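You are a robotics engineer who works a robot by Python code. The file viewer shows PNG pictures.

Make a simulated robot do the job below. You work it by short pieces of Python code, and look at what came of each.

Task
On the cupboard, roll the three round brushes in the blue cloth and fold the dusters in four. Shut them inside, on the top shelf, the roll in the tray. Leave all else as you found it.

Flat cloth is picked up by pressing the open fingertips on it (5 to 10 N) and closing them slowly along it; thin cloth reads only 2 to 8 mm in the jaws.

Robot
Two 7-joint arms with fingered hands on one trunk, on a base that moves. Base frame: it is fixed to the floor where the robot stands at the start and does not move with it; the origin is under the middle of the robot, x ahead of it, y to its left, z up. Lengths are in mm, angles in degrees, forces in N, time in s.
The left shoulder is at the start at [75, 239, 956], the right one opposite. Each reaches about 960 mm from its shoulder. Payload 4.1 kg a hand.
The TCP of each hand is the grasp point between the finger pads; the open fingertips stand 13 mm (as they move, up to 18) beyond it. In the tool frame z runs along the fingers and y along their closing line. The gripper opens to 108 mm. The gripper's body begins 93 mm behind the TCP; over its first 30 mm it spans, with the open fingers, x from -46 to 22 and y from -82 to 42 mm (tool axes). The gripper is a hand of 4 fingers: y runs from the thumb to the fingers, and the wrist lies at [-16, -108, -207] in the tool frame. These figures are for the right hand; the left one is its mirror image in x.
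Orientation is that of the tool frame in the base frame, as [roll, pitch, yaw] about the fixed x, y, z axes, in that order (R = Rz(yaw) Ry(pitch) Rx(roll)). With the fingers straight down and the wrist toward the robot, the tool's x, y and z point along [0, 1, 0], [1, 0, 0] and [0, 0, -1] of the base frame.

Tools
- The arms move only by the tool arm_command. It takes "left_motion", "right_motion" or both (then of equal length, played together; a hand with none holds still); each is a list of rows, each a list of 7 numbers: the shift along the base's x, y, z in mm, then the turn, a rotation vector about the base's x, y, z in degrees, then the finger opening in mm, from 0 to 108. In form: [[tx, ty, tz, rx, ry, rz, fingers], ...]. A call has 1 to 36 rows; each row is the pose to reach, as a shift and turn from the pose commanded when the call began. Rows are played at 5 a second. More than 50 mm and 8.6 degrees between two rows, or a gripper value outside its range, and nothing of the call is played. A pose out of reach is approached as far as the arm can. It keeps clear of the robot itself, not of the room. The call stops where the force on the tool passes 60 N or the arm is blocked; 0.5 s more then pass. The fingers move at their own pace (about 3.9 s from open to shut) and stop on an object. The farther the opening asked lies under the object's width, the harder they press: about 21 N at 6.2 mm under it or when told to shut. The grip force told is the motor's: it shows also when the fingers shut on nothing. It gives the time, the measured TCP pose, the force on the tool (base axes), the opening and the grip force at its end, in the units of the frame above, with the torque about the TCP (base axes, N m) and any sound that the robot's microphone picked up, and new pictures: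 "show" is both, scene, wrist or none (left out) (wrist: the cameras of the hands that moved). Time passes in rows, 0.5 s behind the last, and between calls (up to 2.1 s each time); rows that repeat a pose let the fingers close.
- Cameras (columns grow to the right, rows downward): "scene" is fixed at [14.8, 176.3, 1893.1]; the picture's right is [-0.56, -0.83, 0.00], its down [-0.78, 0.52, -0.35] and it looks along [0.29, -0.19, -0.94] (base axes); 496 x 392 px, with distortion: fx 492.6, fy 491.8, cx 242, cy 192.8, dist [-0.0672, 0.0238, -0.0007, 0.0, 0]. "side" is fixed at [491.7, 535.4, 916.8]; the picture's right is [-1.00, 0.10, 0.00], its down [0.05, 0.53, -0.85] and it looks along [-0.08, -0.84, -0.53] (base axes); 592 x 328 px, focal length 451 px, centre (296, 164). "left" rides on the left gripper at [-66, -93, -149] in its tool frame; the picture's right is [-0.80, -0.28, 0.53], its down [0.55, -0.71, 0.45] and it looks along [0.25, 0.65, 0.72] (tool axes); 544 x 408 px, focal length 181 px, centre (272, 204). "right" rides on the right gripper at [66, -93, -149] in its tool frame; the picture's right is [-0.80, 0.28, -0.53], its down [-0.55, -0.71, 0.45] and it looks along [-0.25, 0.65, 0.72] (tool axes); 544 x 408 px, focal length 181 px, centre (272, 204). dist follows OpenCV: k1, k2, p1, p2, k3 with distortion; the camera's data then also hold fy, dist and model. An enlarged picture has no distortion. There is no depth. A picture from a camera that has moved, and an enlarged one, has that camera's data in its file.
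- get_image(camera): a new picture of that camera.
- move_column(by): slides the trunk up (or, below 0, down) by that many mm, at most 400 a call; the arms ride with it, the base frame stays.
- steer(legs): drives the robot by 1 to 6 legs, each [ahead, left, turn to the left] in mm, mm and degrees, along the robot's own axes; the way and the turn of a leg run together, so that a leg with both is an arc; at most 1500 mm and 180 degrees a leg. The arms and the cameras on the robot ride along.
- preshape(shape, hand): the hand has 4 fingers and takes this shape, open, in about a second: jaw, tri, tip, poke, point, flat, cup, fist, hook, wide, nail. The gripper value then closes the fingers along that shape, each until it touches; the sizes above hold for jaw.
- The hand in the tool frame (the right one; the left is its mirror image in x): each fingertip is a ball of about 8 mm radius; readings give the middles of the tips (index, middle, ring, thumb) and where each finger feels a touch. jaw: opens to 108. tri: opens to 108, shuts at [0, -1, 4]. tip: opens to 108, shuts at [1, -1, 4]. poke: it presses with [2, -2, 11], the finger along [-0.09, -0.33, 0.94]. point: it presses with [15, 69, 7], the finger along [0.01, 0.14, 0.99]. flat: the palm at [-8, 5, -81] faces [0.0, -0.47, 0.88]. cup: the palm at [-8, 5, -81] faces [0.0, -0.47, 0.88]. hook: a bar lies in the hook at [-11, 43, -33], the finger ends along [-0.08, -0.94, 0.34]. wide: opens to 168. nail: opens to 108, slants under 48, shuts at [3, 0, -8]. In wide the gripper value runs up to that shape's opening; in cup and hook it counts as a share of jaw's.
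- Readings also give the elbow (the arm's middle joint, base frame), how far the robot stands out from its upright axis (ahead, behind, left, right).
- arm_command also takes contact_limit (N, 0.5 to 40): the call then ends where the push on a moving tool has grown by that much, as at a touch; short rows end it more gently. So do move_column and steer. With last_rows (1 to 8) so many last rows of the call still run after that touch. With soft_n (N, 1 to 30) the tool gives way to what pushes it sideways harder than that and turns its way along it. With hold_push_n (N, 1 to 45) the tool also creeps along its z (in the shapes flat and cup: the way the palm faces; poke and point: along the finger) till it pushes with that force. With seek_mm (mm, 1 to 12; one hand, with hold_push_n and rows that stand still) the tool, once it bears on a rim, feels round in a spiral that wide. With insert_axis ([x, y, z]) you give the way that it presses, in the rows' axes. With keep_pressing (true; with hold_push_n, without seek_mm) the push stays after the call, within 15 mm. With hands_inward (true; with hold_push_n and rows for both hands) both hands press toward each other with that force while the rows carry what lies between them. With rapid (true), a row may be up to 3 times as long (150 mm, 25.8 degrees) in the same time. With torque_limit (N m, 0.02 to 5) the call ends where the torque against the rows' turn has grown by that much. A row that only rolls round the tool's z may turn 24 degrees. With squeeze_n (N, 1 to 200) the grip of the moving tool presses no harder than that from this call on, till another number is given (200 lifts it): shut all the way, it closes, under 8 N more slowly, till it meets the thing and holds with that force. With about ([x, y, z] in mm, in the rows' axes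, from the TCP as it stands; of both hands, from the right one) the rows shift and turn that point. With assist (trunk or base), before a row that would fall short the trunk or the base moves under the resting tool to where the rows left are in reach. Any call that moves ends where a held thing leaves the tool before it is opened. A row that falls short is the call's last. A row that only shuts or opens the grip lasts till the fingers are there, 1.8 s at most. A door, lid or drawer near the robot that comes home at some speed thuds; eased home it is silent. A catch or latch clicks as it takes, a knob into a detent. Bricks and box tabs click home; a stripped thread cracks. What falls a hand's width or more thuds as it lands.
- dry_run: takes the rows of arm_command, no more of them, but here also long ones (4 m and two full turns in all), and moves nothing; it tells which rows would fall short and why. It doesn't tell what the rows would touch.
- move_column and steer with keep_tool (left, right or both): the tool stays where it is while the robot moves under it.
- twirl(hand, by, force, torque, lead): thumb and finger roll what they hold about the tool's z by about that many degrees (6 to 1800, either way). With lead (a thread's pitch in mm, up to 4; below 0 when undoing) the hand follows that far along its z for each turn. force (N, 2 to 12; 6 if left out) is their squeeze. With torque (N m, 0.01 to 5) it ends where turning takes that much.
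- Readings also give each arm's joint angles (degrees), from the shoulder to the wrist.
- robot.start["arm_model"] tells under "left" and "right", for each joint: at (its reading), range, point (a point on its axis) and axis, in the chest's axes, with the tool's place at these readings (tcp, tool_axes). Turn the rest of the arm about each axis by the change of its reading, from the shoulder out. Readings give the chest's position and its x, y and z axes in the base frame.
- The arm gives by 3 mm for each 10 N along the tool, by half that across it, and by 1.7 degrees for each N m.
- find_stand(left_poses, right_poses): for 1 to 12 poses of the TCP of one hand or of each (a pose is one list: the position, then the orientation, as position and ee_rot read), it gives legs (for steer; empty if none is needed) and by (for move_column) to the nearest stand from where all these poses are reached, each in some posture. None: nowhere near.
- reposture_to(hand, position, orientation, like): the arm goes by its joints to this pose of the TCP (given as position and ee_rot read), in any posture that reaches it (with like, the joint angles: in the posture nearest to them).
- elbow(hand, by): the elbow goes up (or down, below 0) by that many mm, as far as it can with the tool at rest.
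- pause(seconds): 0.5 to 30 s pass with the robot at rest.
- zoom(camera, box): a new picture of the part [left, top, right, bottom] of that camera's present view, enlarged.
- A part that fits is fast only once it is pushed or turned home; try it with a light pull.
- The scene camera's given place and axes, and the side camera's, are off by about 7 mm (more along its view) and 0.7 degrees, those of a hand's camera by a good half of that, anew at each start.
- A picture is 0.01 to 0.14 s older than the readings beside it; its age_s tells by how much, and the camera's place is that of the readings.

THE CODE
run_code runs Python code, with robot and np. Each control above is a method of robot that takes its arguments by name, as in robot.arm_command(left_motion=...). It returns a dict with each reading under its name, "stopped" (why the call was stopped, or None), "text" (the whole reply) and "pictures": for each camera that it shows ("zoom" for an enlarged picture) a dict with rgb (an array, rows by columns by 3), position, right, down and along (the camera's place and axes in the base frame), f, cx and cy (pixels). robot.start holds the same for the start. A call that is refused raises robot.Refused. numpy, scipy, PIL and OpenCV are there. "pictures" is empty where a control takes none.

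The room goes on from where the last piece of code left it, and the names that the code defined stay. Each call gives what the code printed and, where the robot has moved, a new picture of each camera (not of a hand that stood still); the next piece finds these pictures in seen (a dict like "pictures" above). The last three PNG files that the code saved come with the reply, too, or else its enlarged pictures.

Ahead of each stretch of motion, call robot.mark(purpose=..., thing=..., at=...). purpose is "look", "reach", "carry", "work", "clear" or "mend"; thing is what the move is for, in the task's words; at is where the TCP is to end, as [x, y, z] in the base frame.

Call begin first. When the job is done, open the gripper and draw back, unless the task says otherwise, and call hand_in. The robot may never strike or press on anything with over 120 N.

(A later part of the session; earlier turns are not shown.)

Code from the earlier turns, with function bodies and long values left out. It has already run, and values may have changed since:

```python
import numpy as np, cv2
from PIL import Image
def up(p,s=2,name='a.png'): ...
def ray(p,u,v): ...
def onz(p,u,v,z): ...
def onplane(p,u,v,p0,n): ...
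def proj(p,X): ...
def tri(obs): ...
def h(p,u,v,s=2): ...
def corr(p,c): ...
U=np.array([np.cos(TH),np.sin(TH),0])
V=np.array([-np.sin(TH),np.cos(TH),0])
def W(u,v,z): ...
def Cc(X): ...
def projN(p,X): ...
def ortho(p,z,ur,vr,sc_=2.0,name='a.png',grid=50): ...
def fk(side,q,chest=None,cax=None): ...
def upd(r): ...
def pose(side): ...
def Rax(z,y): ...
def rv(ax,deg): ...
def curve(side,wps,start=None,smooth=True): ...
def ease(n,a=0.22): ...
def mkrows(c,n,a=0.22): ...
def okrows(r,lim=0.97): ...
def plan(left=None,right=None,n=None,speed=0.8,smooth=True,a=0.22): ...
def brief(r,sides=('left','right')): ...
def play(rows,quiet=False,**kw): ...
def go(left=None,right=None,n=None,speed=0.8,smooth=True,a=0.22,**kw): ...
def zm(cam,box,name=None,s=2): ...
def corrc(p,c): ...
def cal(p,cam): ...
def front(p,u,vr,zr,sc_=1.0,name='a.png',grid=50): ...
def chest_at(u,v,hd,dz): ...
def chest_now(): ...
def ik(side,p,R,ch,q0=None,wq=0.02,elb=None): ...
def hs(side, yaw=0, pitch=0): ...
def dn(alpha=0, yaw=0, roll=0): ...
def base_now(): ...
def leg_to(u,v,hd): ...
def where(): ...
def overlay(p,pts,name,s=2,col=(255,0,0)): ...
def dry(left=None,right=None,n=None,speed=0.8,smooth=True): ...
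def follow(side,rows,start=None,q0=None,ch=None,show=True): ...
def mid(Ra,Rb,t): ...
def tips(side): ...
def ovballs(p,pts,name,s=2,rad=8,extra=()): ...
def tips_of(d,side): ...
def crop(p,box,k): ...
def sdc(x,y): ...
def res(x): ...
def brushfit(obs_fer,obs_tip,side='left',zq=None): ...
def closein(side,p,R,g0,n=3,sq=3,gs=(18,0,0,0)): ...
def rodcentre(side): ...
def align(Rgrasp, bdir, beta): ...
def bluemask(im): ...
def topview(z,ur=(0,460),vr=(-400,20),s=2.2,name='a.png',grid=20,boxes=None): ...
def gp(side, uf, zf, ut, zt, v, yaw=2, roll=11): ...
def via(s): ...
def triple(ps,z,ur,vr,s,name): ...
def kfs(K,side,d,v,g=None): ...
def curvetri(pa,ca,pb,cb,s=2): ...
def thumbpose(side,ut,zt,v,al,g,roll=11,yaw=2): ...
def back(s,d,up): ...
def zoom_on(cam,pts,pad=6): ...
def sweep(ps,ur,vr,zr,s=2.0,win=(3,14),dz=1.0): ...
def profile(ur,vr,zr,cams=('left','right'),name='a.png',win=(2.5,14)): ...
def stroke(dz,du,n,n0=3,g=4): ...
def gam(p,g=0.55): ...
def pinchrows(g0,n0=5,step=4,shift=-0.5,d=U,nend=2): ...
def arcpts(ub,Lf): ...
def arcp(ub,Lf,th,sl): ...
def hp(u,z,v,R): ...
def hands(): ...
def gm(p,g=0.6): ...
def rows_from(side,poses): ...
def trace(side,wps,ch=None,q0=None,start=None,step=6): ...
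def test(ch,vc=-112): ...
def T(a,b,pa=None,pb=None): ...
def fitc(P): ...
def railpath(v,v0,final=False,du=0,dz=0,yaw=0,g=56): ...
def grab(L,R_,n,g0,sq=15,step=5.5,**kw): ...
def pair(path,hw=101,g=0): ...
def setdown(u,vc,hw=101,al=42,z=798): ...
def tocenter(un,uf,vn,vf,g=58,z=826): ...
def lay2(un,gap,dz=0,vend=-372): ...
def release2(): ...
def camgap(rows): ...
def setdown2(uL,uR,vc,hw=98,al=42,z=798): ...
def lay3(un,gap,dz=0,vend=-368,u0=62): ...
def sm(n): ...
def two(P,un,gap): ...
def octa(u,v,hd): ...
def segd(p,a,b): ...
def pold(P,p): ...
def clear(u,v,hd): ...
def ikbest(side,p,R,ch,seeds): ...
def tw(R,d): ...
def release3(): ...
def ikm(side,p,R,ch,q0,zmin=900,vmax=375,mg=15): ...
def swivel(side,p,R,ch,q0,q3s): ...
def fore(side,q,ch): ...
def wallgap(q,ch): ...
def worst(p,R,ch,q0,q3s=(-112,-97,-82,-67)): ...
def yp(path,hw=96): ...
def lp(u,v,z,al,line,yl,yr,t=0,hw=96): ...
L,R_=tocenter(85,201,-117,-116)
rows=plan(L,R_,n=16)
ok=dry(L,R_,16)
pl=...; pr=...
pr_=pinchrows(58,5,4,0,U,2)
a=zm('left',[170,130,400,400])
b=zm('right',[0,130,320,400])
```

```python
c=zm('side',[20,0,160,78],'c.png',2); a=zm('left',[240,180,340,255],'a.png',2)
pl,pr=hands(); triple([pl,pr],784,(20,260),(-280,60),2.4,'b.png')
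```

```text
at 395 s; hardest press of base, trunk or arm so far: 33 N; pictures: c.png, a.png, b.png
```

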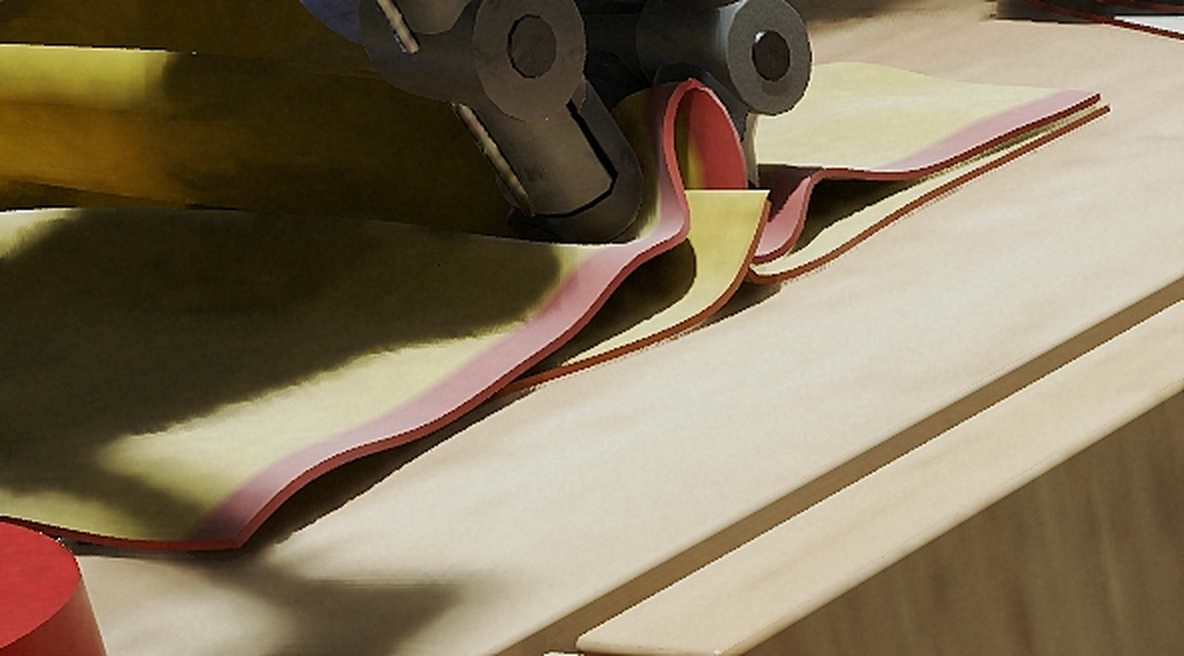

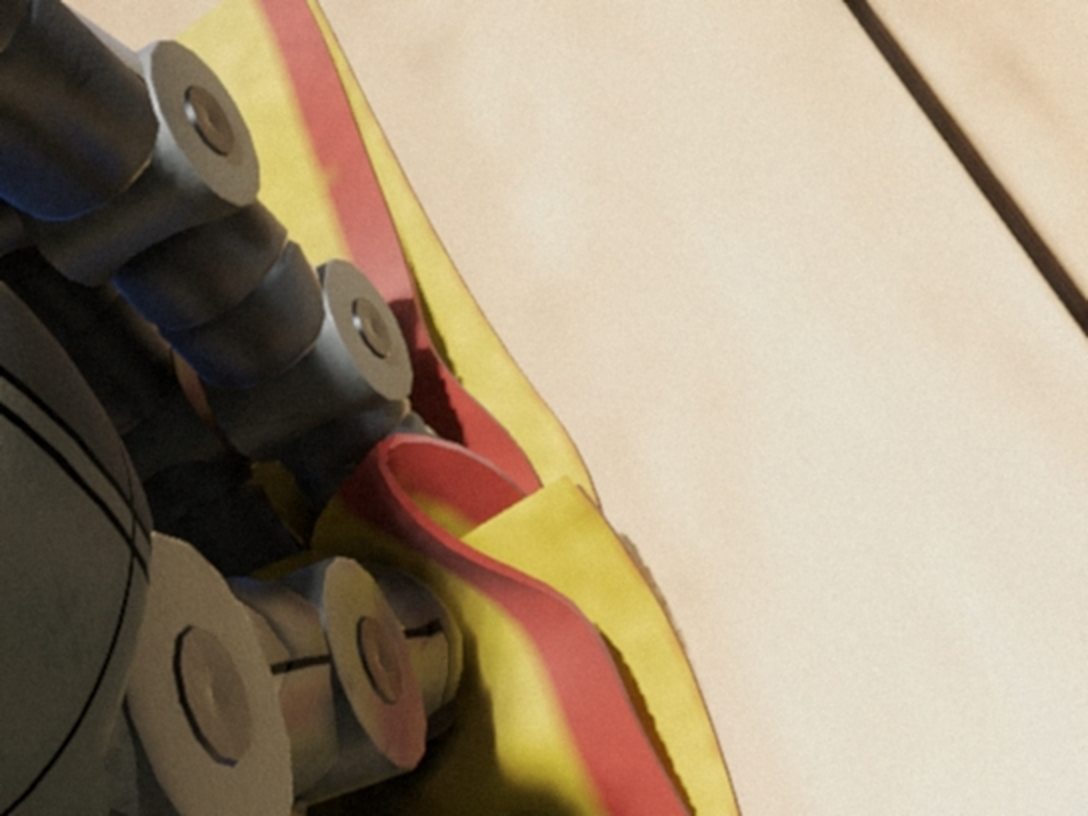

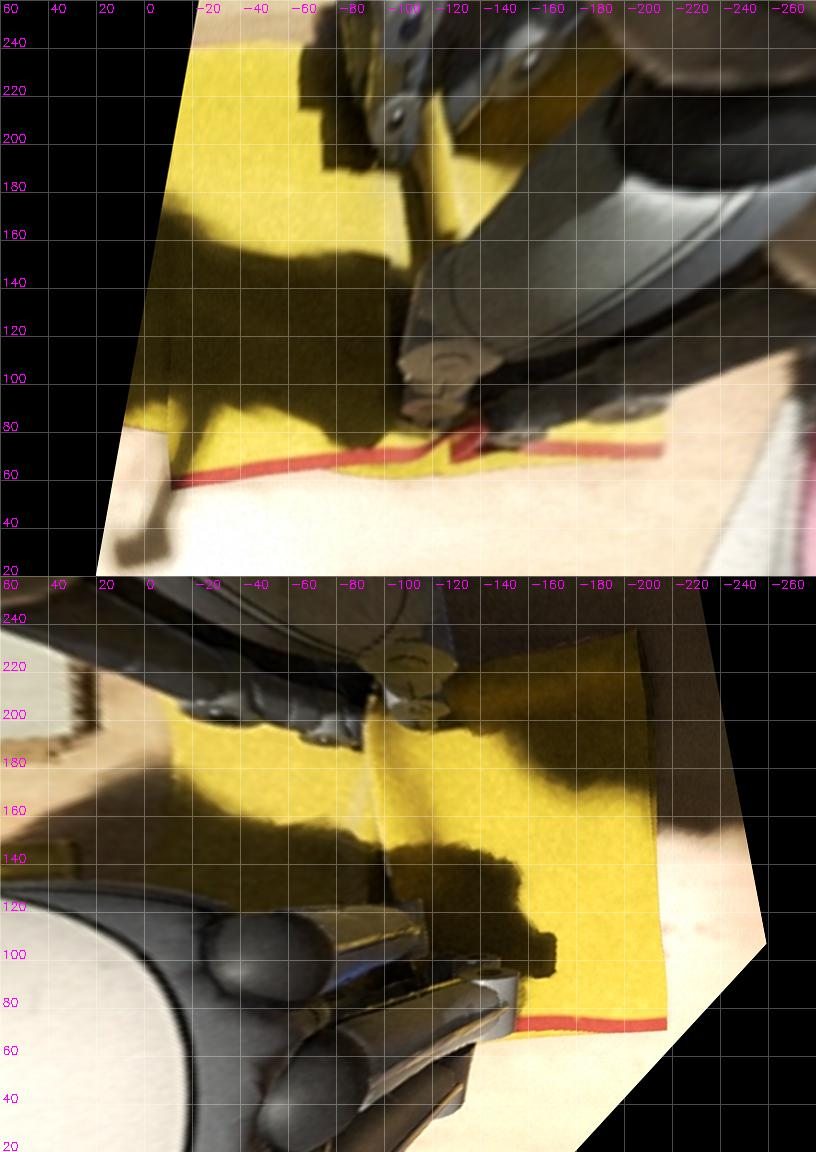

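```python
robot.mark(purpose='work',thing='yellow duster, second fold',at=W(88,-118,925).tolist())
r=go([(W(88,-118,830),dn(0,-90,0),0),(W(86,-120,928),dn(0,-90,0),0)],[(W(200,-116,830),dn(0,90,0),0),(W(195,-119,928),dn(0,90,0),0)],n=10)
a=zm('left',[150,130,400,400]); b=zm('right',[60,130,360,400]); c=zm('side',[0,0,200,110])
Image.fromarray(np.hstack([a['rgb'],b['rgb']])).resize((1632,612),Image.BICUBIC).save('a.png')
up(c,2,'b.png')
pl,pr=hands(); triple([pl,pr],795,(-80,260),(-420,0),2.0,'c.png')
```

```text
t 398.6 stopped None
left C [  86.  -119.1  925.1] rot [-179.8, 0.3, -19.8] F [0.4, 0.1, 0.5] w 3.6 gf 18.6 q [100.6, 46.6, -131.9, 104.2, 1.1, 15.3, 78.1] elb [ -31.6  205.2 1360. ]
right C [ 194.9 -119.8  924.7] rot [-180.0, 0.1, 160.2] F [0.1, -1.9, 0.4] w 8.2 gf 17.9 q [81.7, 32.1, -84.5, 84.3, 106.7, -43.0, -31.8] elb [   2.2 -487.7 1234. ]
  | left joints allow a turn about the tool's z of: [80.0, -160.0]
  | right joints allow a turn about the tool's z of: [10.0, -60.0]
  | hardest press of base, trunk or arm so far: 33 N
  | stops so far: 3
at 399 s; hardest press of base, trunk or arm so far: 33 N; pictures: scene, right, left, side, a.png, b.png, c.png
```

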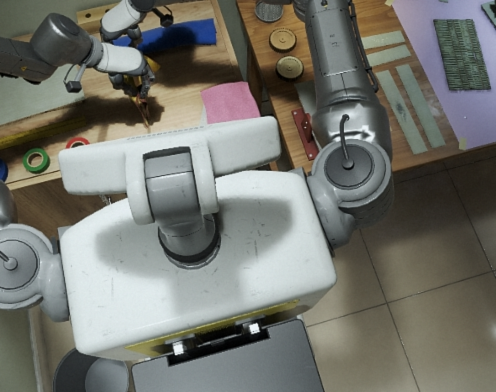

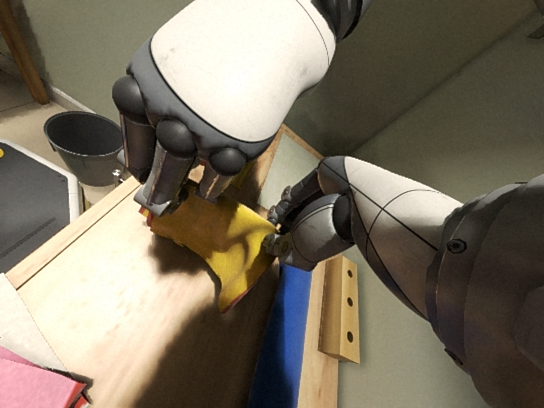

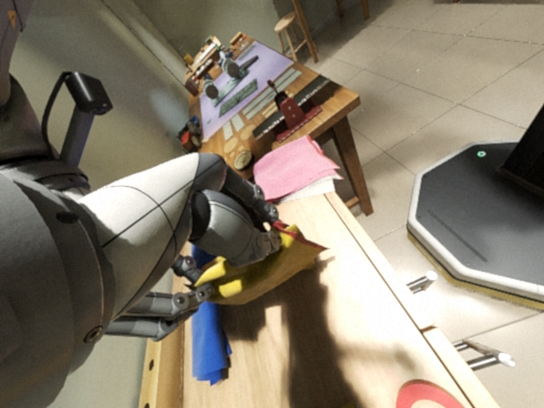

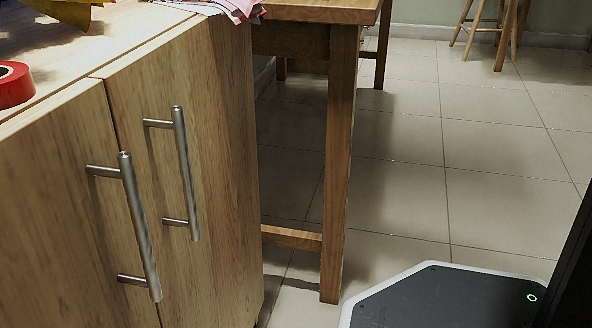

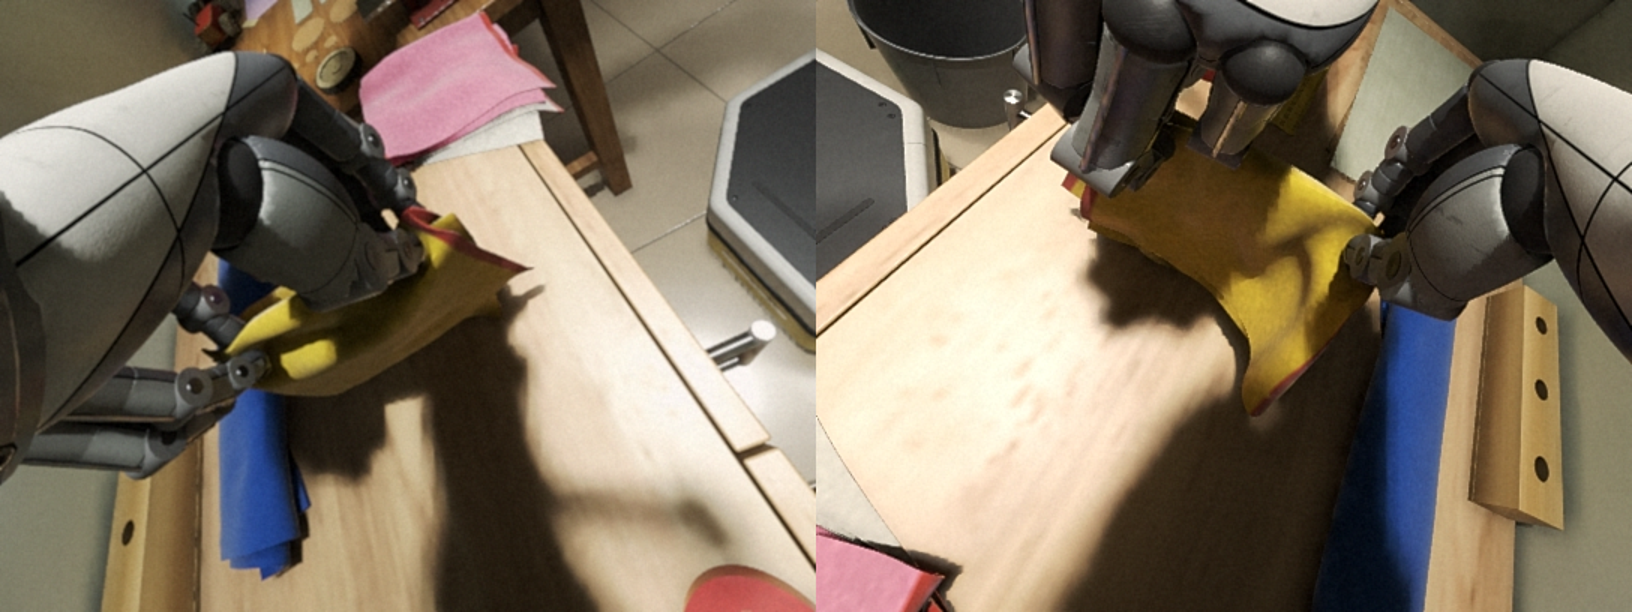

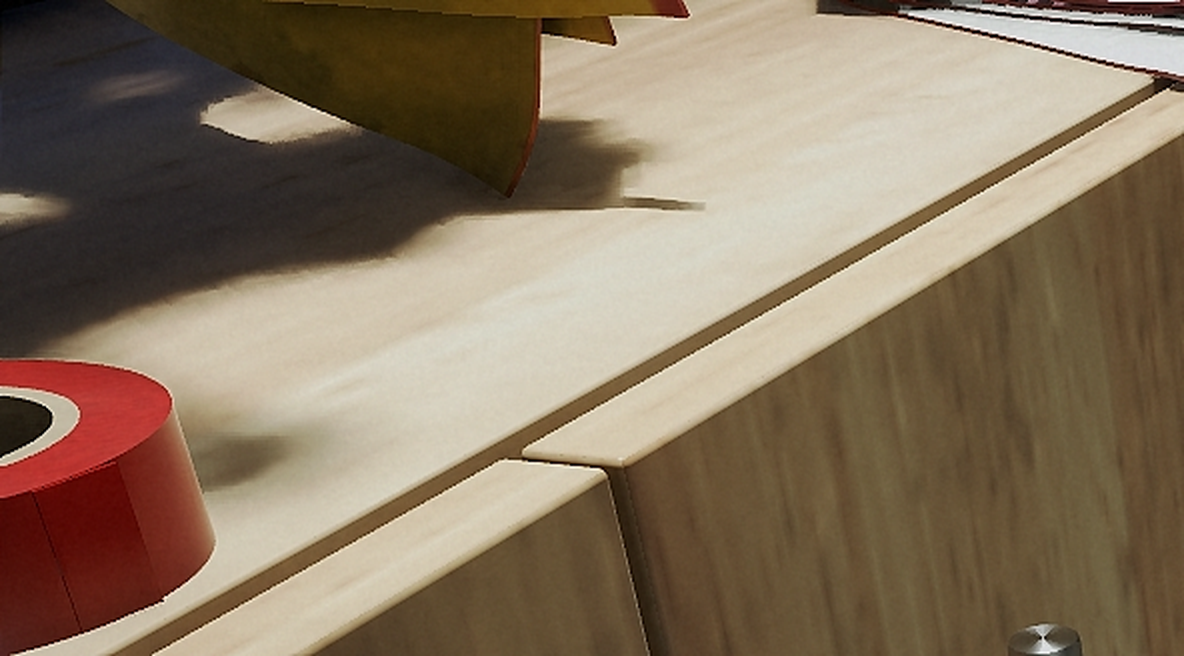

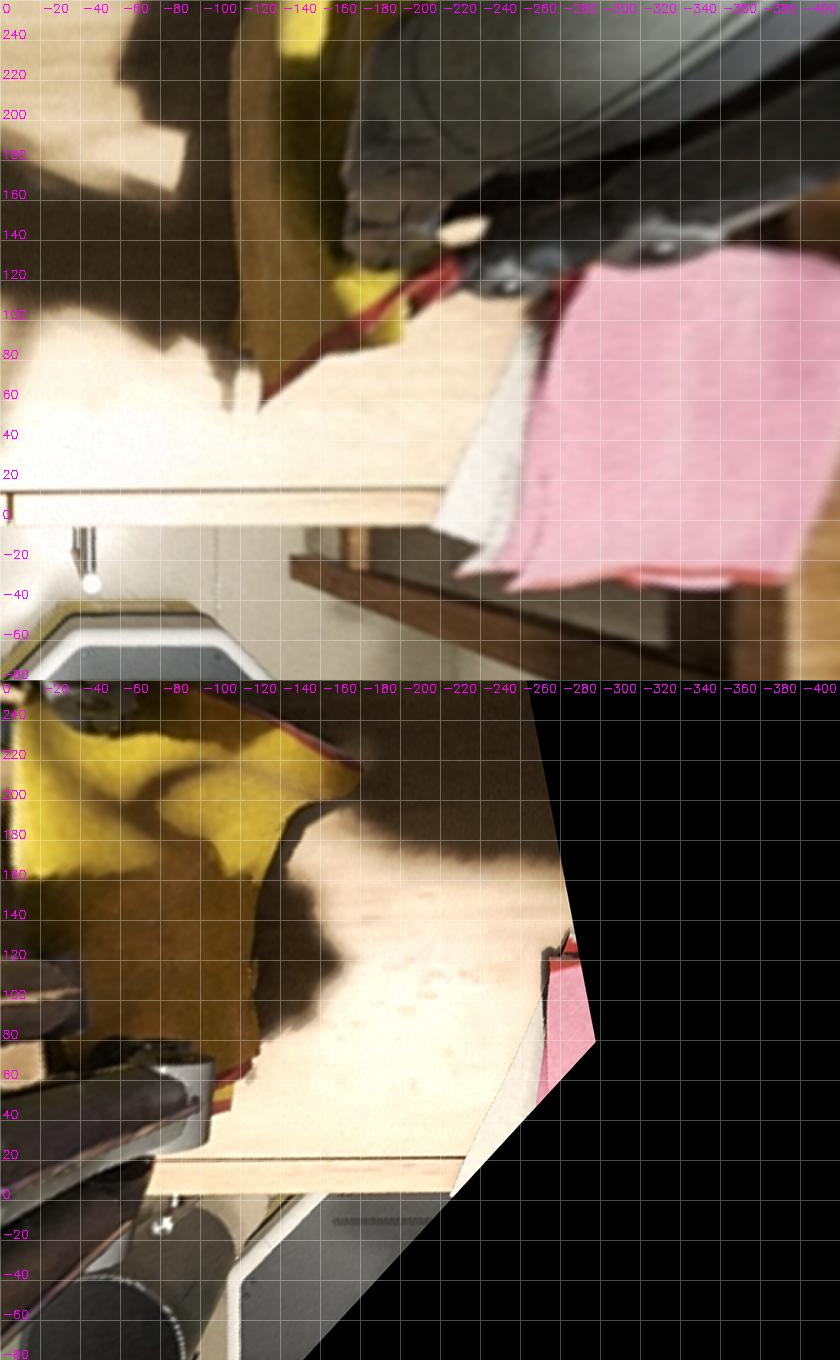

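```python
cs=cal(c,'side')
a=cal(zm('left',[250,190,350,290]),'left'); b=cal(zm('right',[110,170,210,260]),'right')
up(a,2,'a.png'); up(b,2,'b.png')
s2=cal(zm('scene',[110,70,180,140]),'scene'); up(s2,2.4,'c.png')
for (x,y) in ((508,197),(690,15),(615,42)):
    print([Cc(onplane(*h(cs,x,y),W(0,v,0),V)).round() for v in (-100,-115,-130)])
```

```text
[array([  79., -100.,  784.]), array([  91., -115.,  780.]), array([ 103., -130.,  775.])]
[array([  34., -100.,  818.]), array([  44., -115.,  815.]), array([  55., -130.,  811.])]
[array([  50., -100.,  813.]), array([  61., -115.,  809.]), array([  72., -130.,  805.])]
at 399 s; hardest press of base, trunk or arm so far: 33 N; pictures: a.png, b.png, c.png
```

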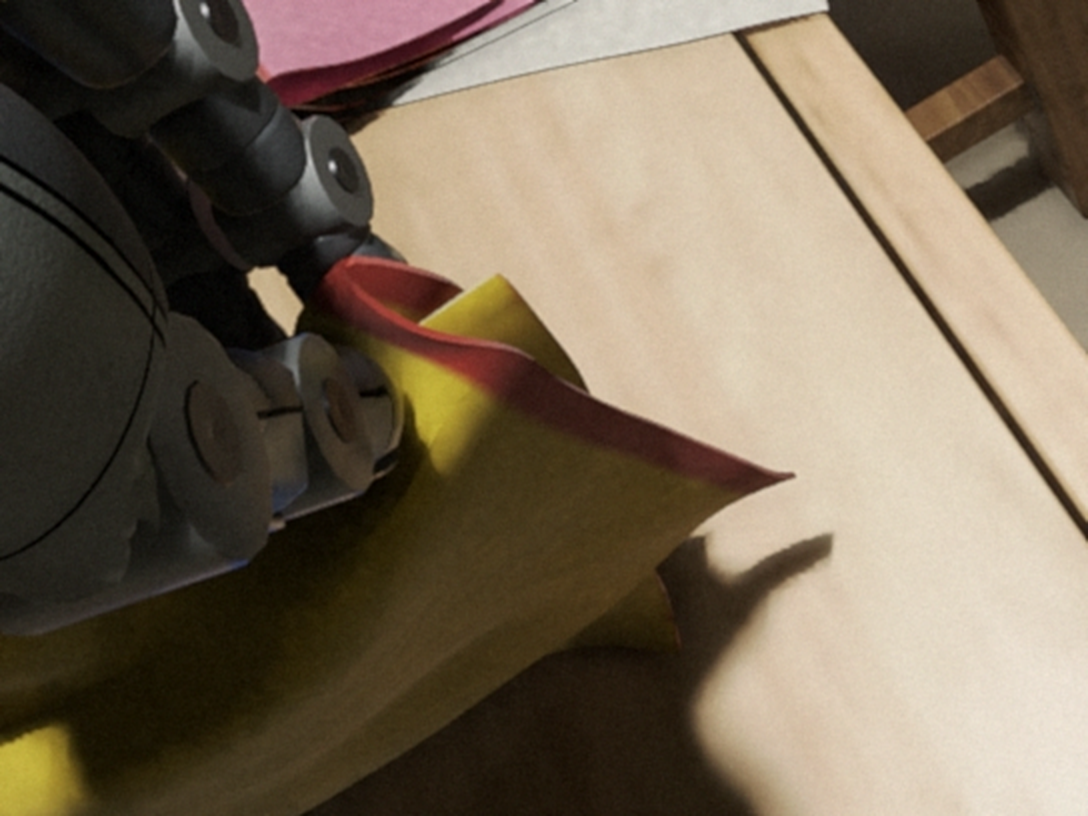

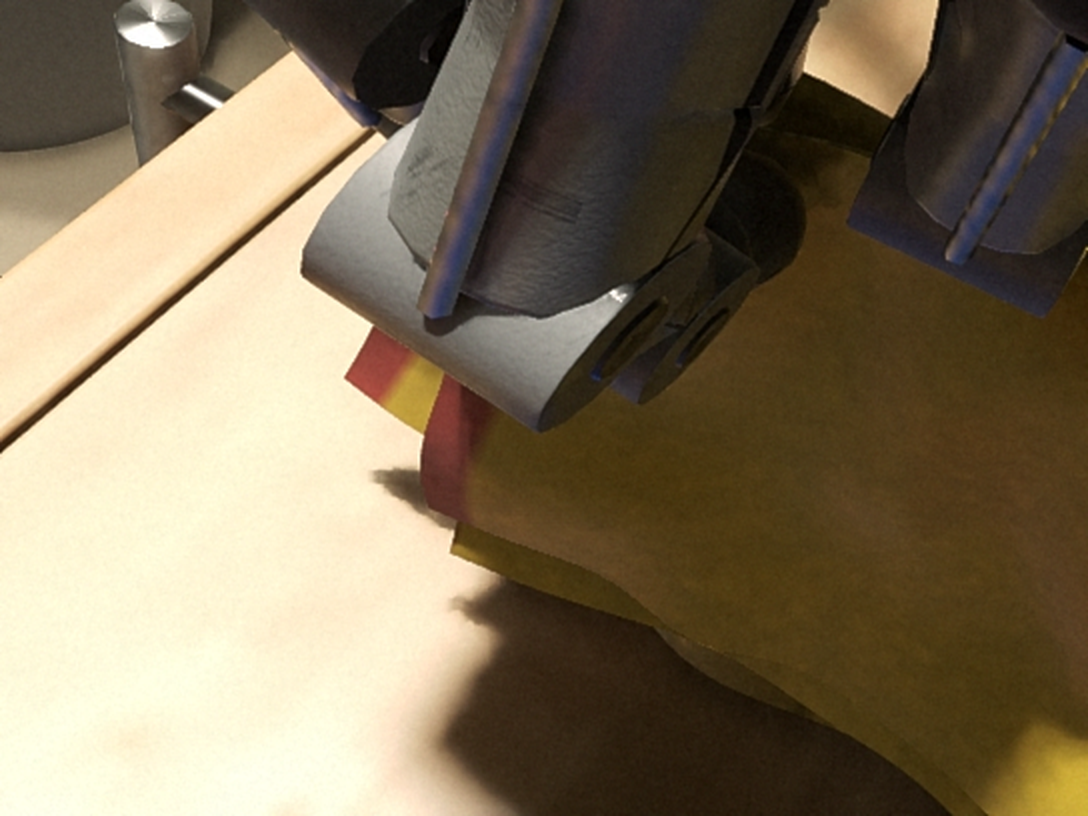

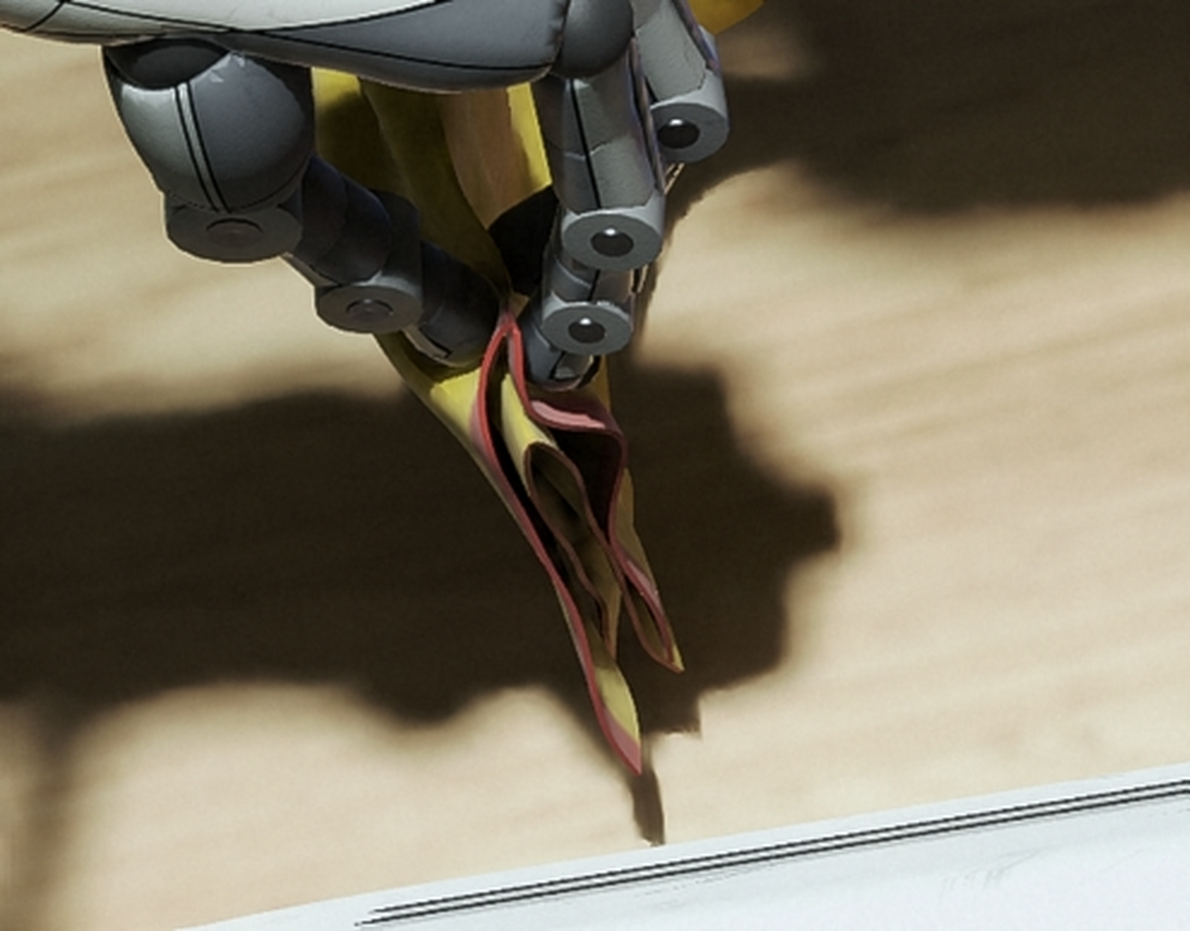

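```python
def two2(P,gap):
    return [(W(u,v,z),dn(-t,-90,0),0) for u,v,z,t,dz in P],[(W(u+gap,v,z+dz),dn(t,90,0),0) for u,v,z,t,dz in P]
P1=[(62,-150,955,0,0),(12,-230,968,2,0),(-10,-330,968,5,0),(-12,-400,950,8,0)]
L,R_=two2(P1,109); rows=plan(L,R_,n=13); print(camgap(rows)); ok=dry(L,R_,13)
o=follow('right',rows['right']); o=follow('left',rows['left'])
P2=[(-12,-403,924,8,2),(-12,-385,906,4,4),(-12,-355,887,0,6),(-12,-320,860,-6,8),(-12,-288,834,-11,9),(-12,-270,817,-15,9)]
L2,R2=two2(P2,109)
q=trace('left',L+L2,step=3); q=trace('right',R_+R2,step=3)
```

```text
[25. 25. 25. 25. 25. 25. 25. 25. 25. 25. 25. 25. 25.]
13 rows: every row is in reach
   [ 82.  34. -85.  87. 107. -43. -31.] 0.0 0.0 [   5. -497. 1239.] [ 205. -235. 1141.]
   [ 83.  46. -86. 102. 105. -40. -26.] 0.0 0.0 [ -19. -569. 1268.] [ 163. -295. 1169.]
   [ 79.  59. -84. 113. 107. -39. -31.] 0.0 0.0 [ -65. -644. 1276.] [ 127. -379. 1169.]
   [ 72.  69. -79. 114. 118. -42. -47.] 0.0 0.0 [-119. -700. 1273.] [ 114. -474. 1162.]
   [ 66.  73. -75. 110. 126. -46. -60.] 0.0 0.0 [-148. -723. 1261.] [ 113. -536. 1140.]
   [ 66.  73. -75. 110. 126. -46. -60.] 0.0 0.0 [-148. -723. 1261.] [ 113. -536. 1140.]
   [ 102.   46. -132.  105.    1.   15.   79.] 0.0 0.0 [ -27.  203. 1366.] [  97.  -18. 1142.]
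   [ 108.   42. -131.  113.    3.    7.   85.] 0.0 0.0 [ -22.  162. 1398.] [  55.  -78. 1172.]
   [ 113.   30. -129.  114.    8.    0.   92.] 0.0 0.0 [ -14.   80. 1414.] [  18. -163. 1180.]
   [ 119.   16. -128.  106.   15.    2.   97.] 0.0 0.0 [ -25.  -21. 1424.] [   5. -258. 1183.]
   [ 121.    6. -129.   97.   20.    6.  100.] 0.0 0.0 [ -43.  -89. 1413.] [   4. -322. 1170.]
   [ 121.    6. -129.   97.   20.    6.  100.] 0.0 0.0 [ -43.  -89. 1413.] [   4. -322. 1170.]
   l [  62. -150.  955.] [ 105.   45. -132.  110.    2.   12.   82.] err 0 el [ -27.  190. 1384.] wr [  78.  -42. 1162.]
   l [  12. -230.  968.] [ 111.   35. -130.  115.    6.    2.   89.] err 0 el [ -16.  115. 1409.] wr [  28. -129. 1179.]
   l [ -10. -330.  968.] [ 117.   19. -128.  108.   14.    1.   96.] err 0 el [ -21.   -1. 1423.] wr [   6. -240. 1184.]
   l [ -12. -400.  950.] [ 121.    6. -129.   97.   20.    6.  100.] err 0 el [ -43.  -89. 1413.] wr [   4. -322. 1170.]
   l [ -12. -403.  924.] [ 118.    4. -130.   95.   20.    4.   99.] err 0 el [ -36.  -93. 1390.] wr [   4. -325. 1144.]
   l [ -12. -385.  906.] [ 110.    9. -127.   98.   14.   -1.   96.] err 0 el [ -10.  -48. 1357.] wr [   4. -291. 1120.]
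   l [ -12. -355.  887.] [ 102.   16. -124.  102.    8.   -6.   92.] err 0 el [   9.    8. 1317.] wr [   4. -247. 1094.]
   l [ -12. -320.  860.] [  90.   24. -120.  104.   -1.   -8.   87.] err 0 el [  15.   83. 1252.] wr [   4. -191. 1055.]
   l [ -12. -288.  834.] [  79.   30. -115.  103.   -8.   -6.   82.] err 0 el [  -0.  145. 1193.] wr [   4. -142. 1017.]
   l [ -12. -270.  817.] [  70.   34. -110.  102.  -12.   -3.   78.] err 0 el [ -22.  182. 1150.] wr [   4. -112.  989.]
   r [ 171. -150.  955.] [ 83.  39. -85.  94. 106. -42. -28.] err 0 el [  -3. -528. 1258.] wr [ 187. -258. 1162.]
   r [ 121. -230.  968.] [ 81.  54. -85. 110. 105. -39. -27.] err 0 el [ -46. -617. 1276.] wr [ 137. -345. 1171.]
   r [  99. -330.  968.] [ 74.  68. -80. 114. 116. -41. -43.] err 0 el [-109. -692. 1274.] wr [ 115. -456. 1165.]
   r [  97. -400.  950.] [ 66.  73. -75. 110. 126. -46. -60.] err 0 el [-148. -723. 1261.] wr [ 113. -536. 1140.]
   r [  97. -403.  926.] [ 64.  72. -75. 108. 125. -45. -62.] err 0 el [-146. -721. 1248.] wr [ 113. -539. 1116.]
   r [  97. -385.  910.] [ 67.  69. -80. 110. 117. -42. -54.] err 0 el [-128. -708. 1248.] wr [ 113. -507. 1109.]
   r [  97. -355.  893.] [ 70.  65. -85. 112. 107. -39. -43.] err 0 el [-104. -687. 1245.] wr [ 113. -463. 1100.]
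   r [  97. -320.  868.] [ 73.  58. -91. 112.  95. -39. -29.] err 0 el [ -73. -653. 1236.] wr [ 113. -406. 1085.]
   r [  97. -288.  843.] [ 73.  51. -94. 110.  85. -40. -19.] err 0 el [ -48. -617. 1221.] wr [ 113. -355. 1067.]
   r [  97. -270.  826.] [ 74.  46. -96. 107.  81. -43. -14.] err 0 el [ -33. -590. 1211.] wr [ 113. -321. 1054.]
at 399 s; hardest press of base, trunk or arm so far: 33 N; pictures: scene, side
```

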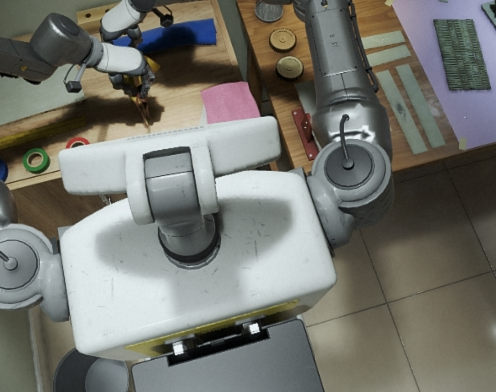

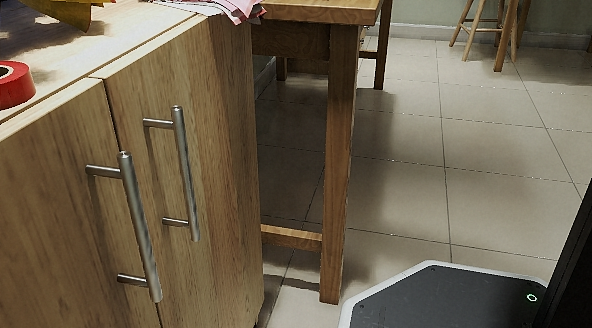

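```python
P1=[(62,-150,955,0,0),(10,-230,968,2,0),(-13,-330,968,4,0),(-16,-396,948,5,0)]
L,R_=two2(P1,109); rows=plan(L,R_,n=14); ok=dry(L,R_,14)
if ok:
    robot.mark(purpose='carry',thing='yellow duster, folded, onto the stack',at=W(-16,-270,817).tolist())
    r=play(rows)
    pl,pr=hands()
    triple([pl,pr],805,(-100,220),(-520,-200),2.5,'a.png')
    a=zm('left',[170,130,470,408]); b=zm('right',[60,130,360,400])
    Image.fromarray(np.hstack([a['rgb'],b['rgb']])).resize((1632,612),Image.BICUBIC).save('b.png')
```

```text
14 rows: every row is in reach
t 402.6 stopped None
left C [ -17.1 -396.6  948. ] rot [-175.1, -0.1, -20.1] F [1.3, -1.7, -1.4] w 3.6 gf 18.1 q [117.4, 9.7, -126.5, 100.3, 18.5, 1.2, 97.1] elb [ -33.   -61.2 1402. ]
right C [  92.5 -395.9  948.3] rot [175.2, -0.1, 159.9] F [0.6, -2.7, 0.4] w 8.2 gf 17.9 q [68.8, 73.2, -77.9, 112.5, 120.5, -44.5, -53.5] elb [-147.8 -719.6 1269. ]
  | left joints allow a turn about the tool's z of: [60.0, -30.0]
  | right joints allow a turn about the tool's z of: [20.0, -140.0]
  | hardest press of base, trunk or arm so far: 33 N
  | stops so far: 3
at 403 s; hardest press of base, trunk or arm so far: 33 N; pictures: scene, right, left, side, a.png, b.png
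```

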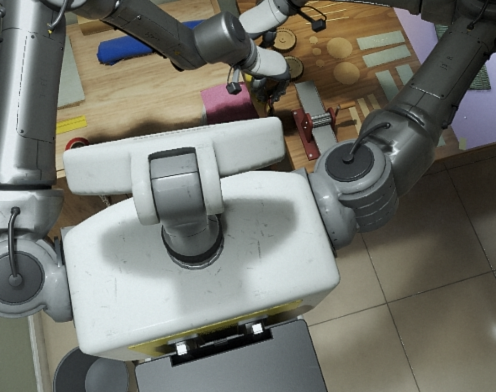

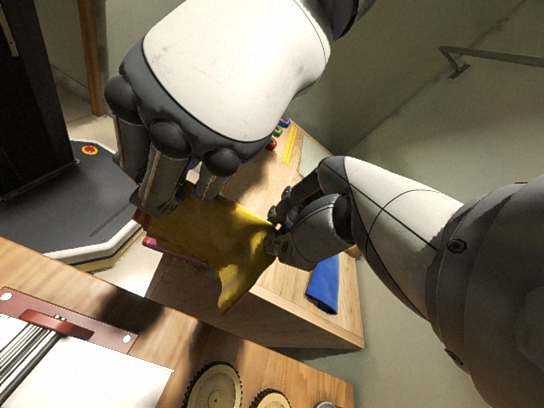

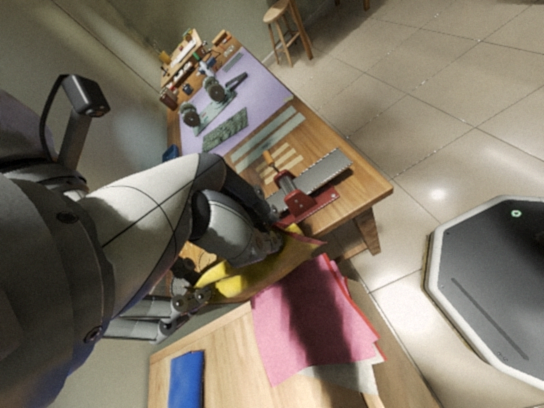

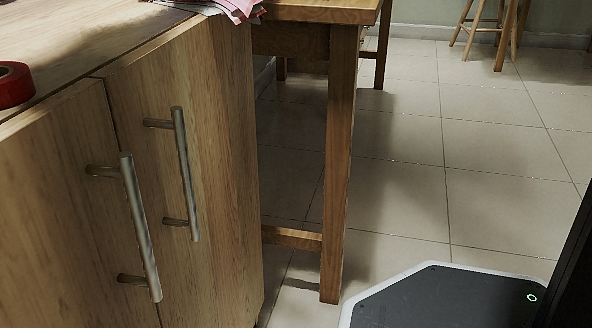

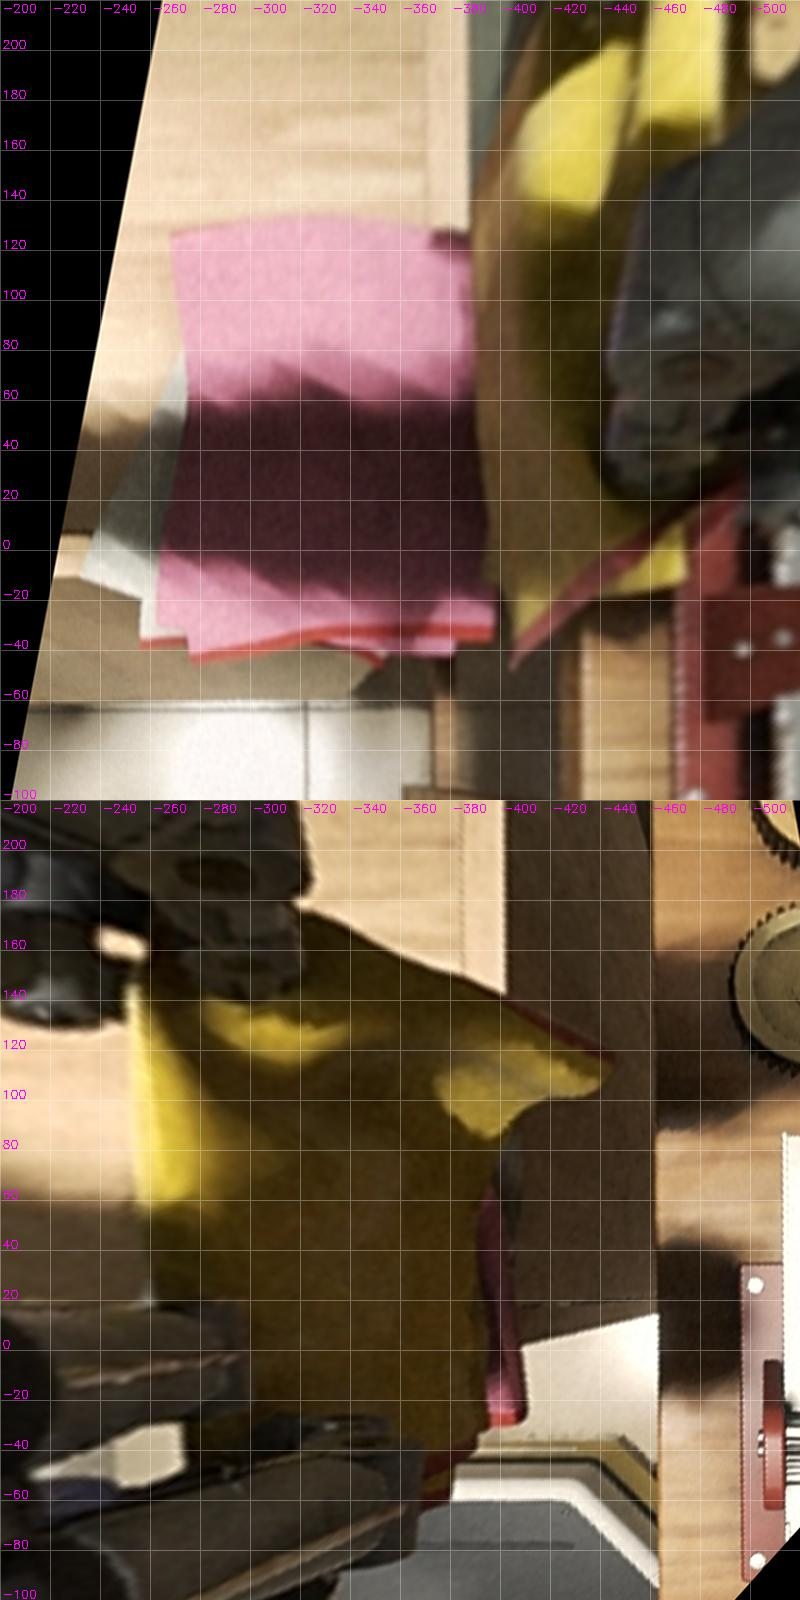

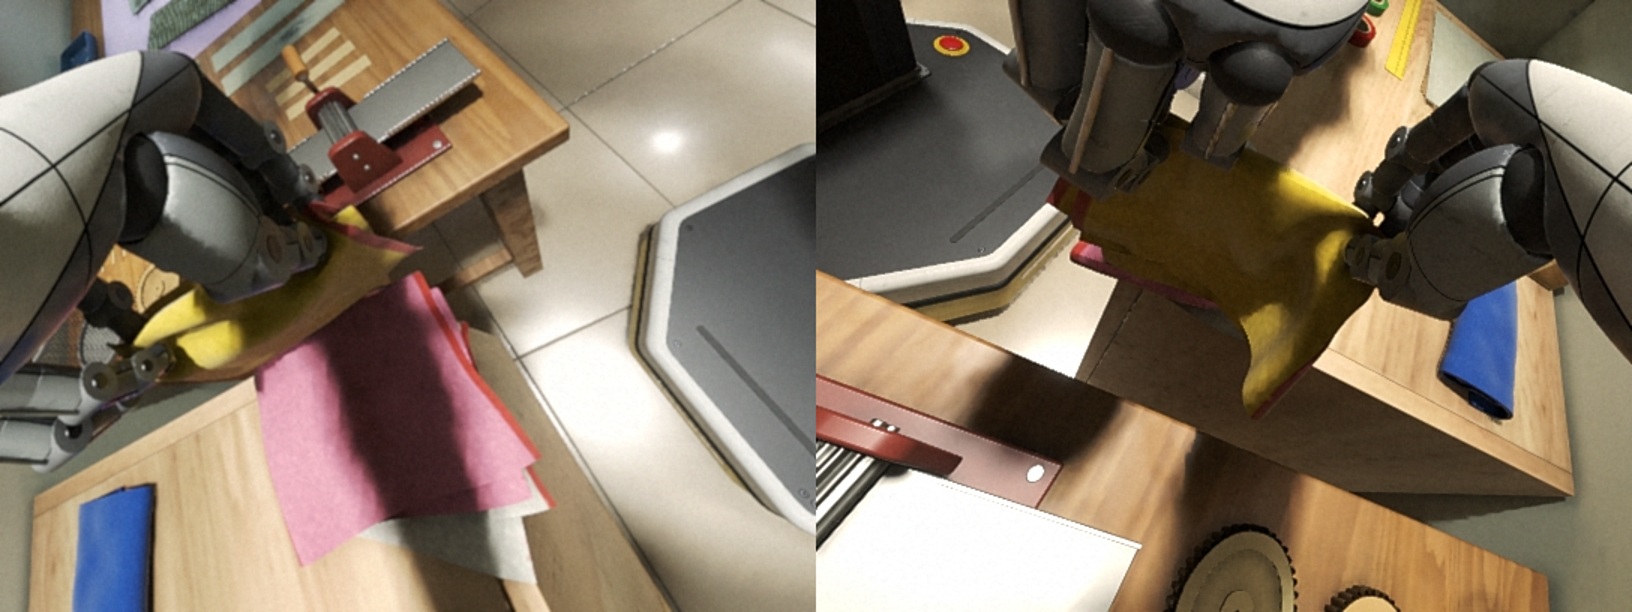

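```python
P2=[(-16,-393,930,4,0),(-16,-380,916,2,2),(-16,-359,902,0,4),(-16,-338,885,-3,6),(-16,-309,858,-8,8),(-16,-283,832,-12,9),(-16,-269,817,-15,9)]
L,R_=two2(P2,109); rows=plan(L,R_,n=14); ok=dry(L,R_,14)
if ok:
    r=play(rows)
    pl,pr=hands()
    triple([pl,pr],805,(-100,220),(-520,-200),2.5,'a.png')
    a=zm('left',[170,130,470,408]); b=zm('right',[0,130,360,400])
    Image.fromarray(np.hstack([a['rgb'],b['rgb']])).resize((1632,612),Image.BICUBIC).save('b.png')
    c=zm('side',[130,0,300,94],'c.png',2)
```

```text
14 rows: every row is in reach
t 407.0 stopped None
left C [ -15.9 -268.1  816.8] rot [165.3, 0.1, -19.7] F [0.8, -0.8, 1.1] w 2.6 gf 18.1 q [69.7, 34.4, -110.6, 103.1, -10.1, -4.2, 74.9] elb [ -28.2  184.1 1153. ]
right C [  94.  -269.4  826.2] rot [-165.4, 0.0, 160.0] F [-2.0, -1.8, 1.0] w 8.2 gf 18.0 q [73.9, 46.5, -96.7, 107.9, 80.2, -41.8, -13.2] elb [ -39.1 -590.9 1215. ]
  | left joints allow a turn about the tool's z of: [80.0, -150.0]
  | right joints allow a turn about the tool's z of: [70.0, -140.0]
  | hardest press of base, trunk or arm so far: 33 N
  | stops so far: 3
at 407 s; hardest press of base, trunk or arm so far: 33 N; pictures: scene, right, left, side, a.png, b.png, c.png
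```

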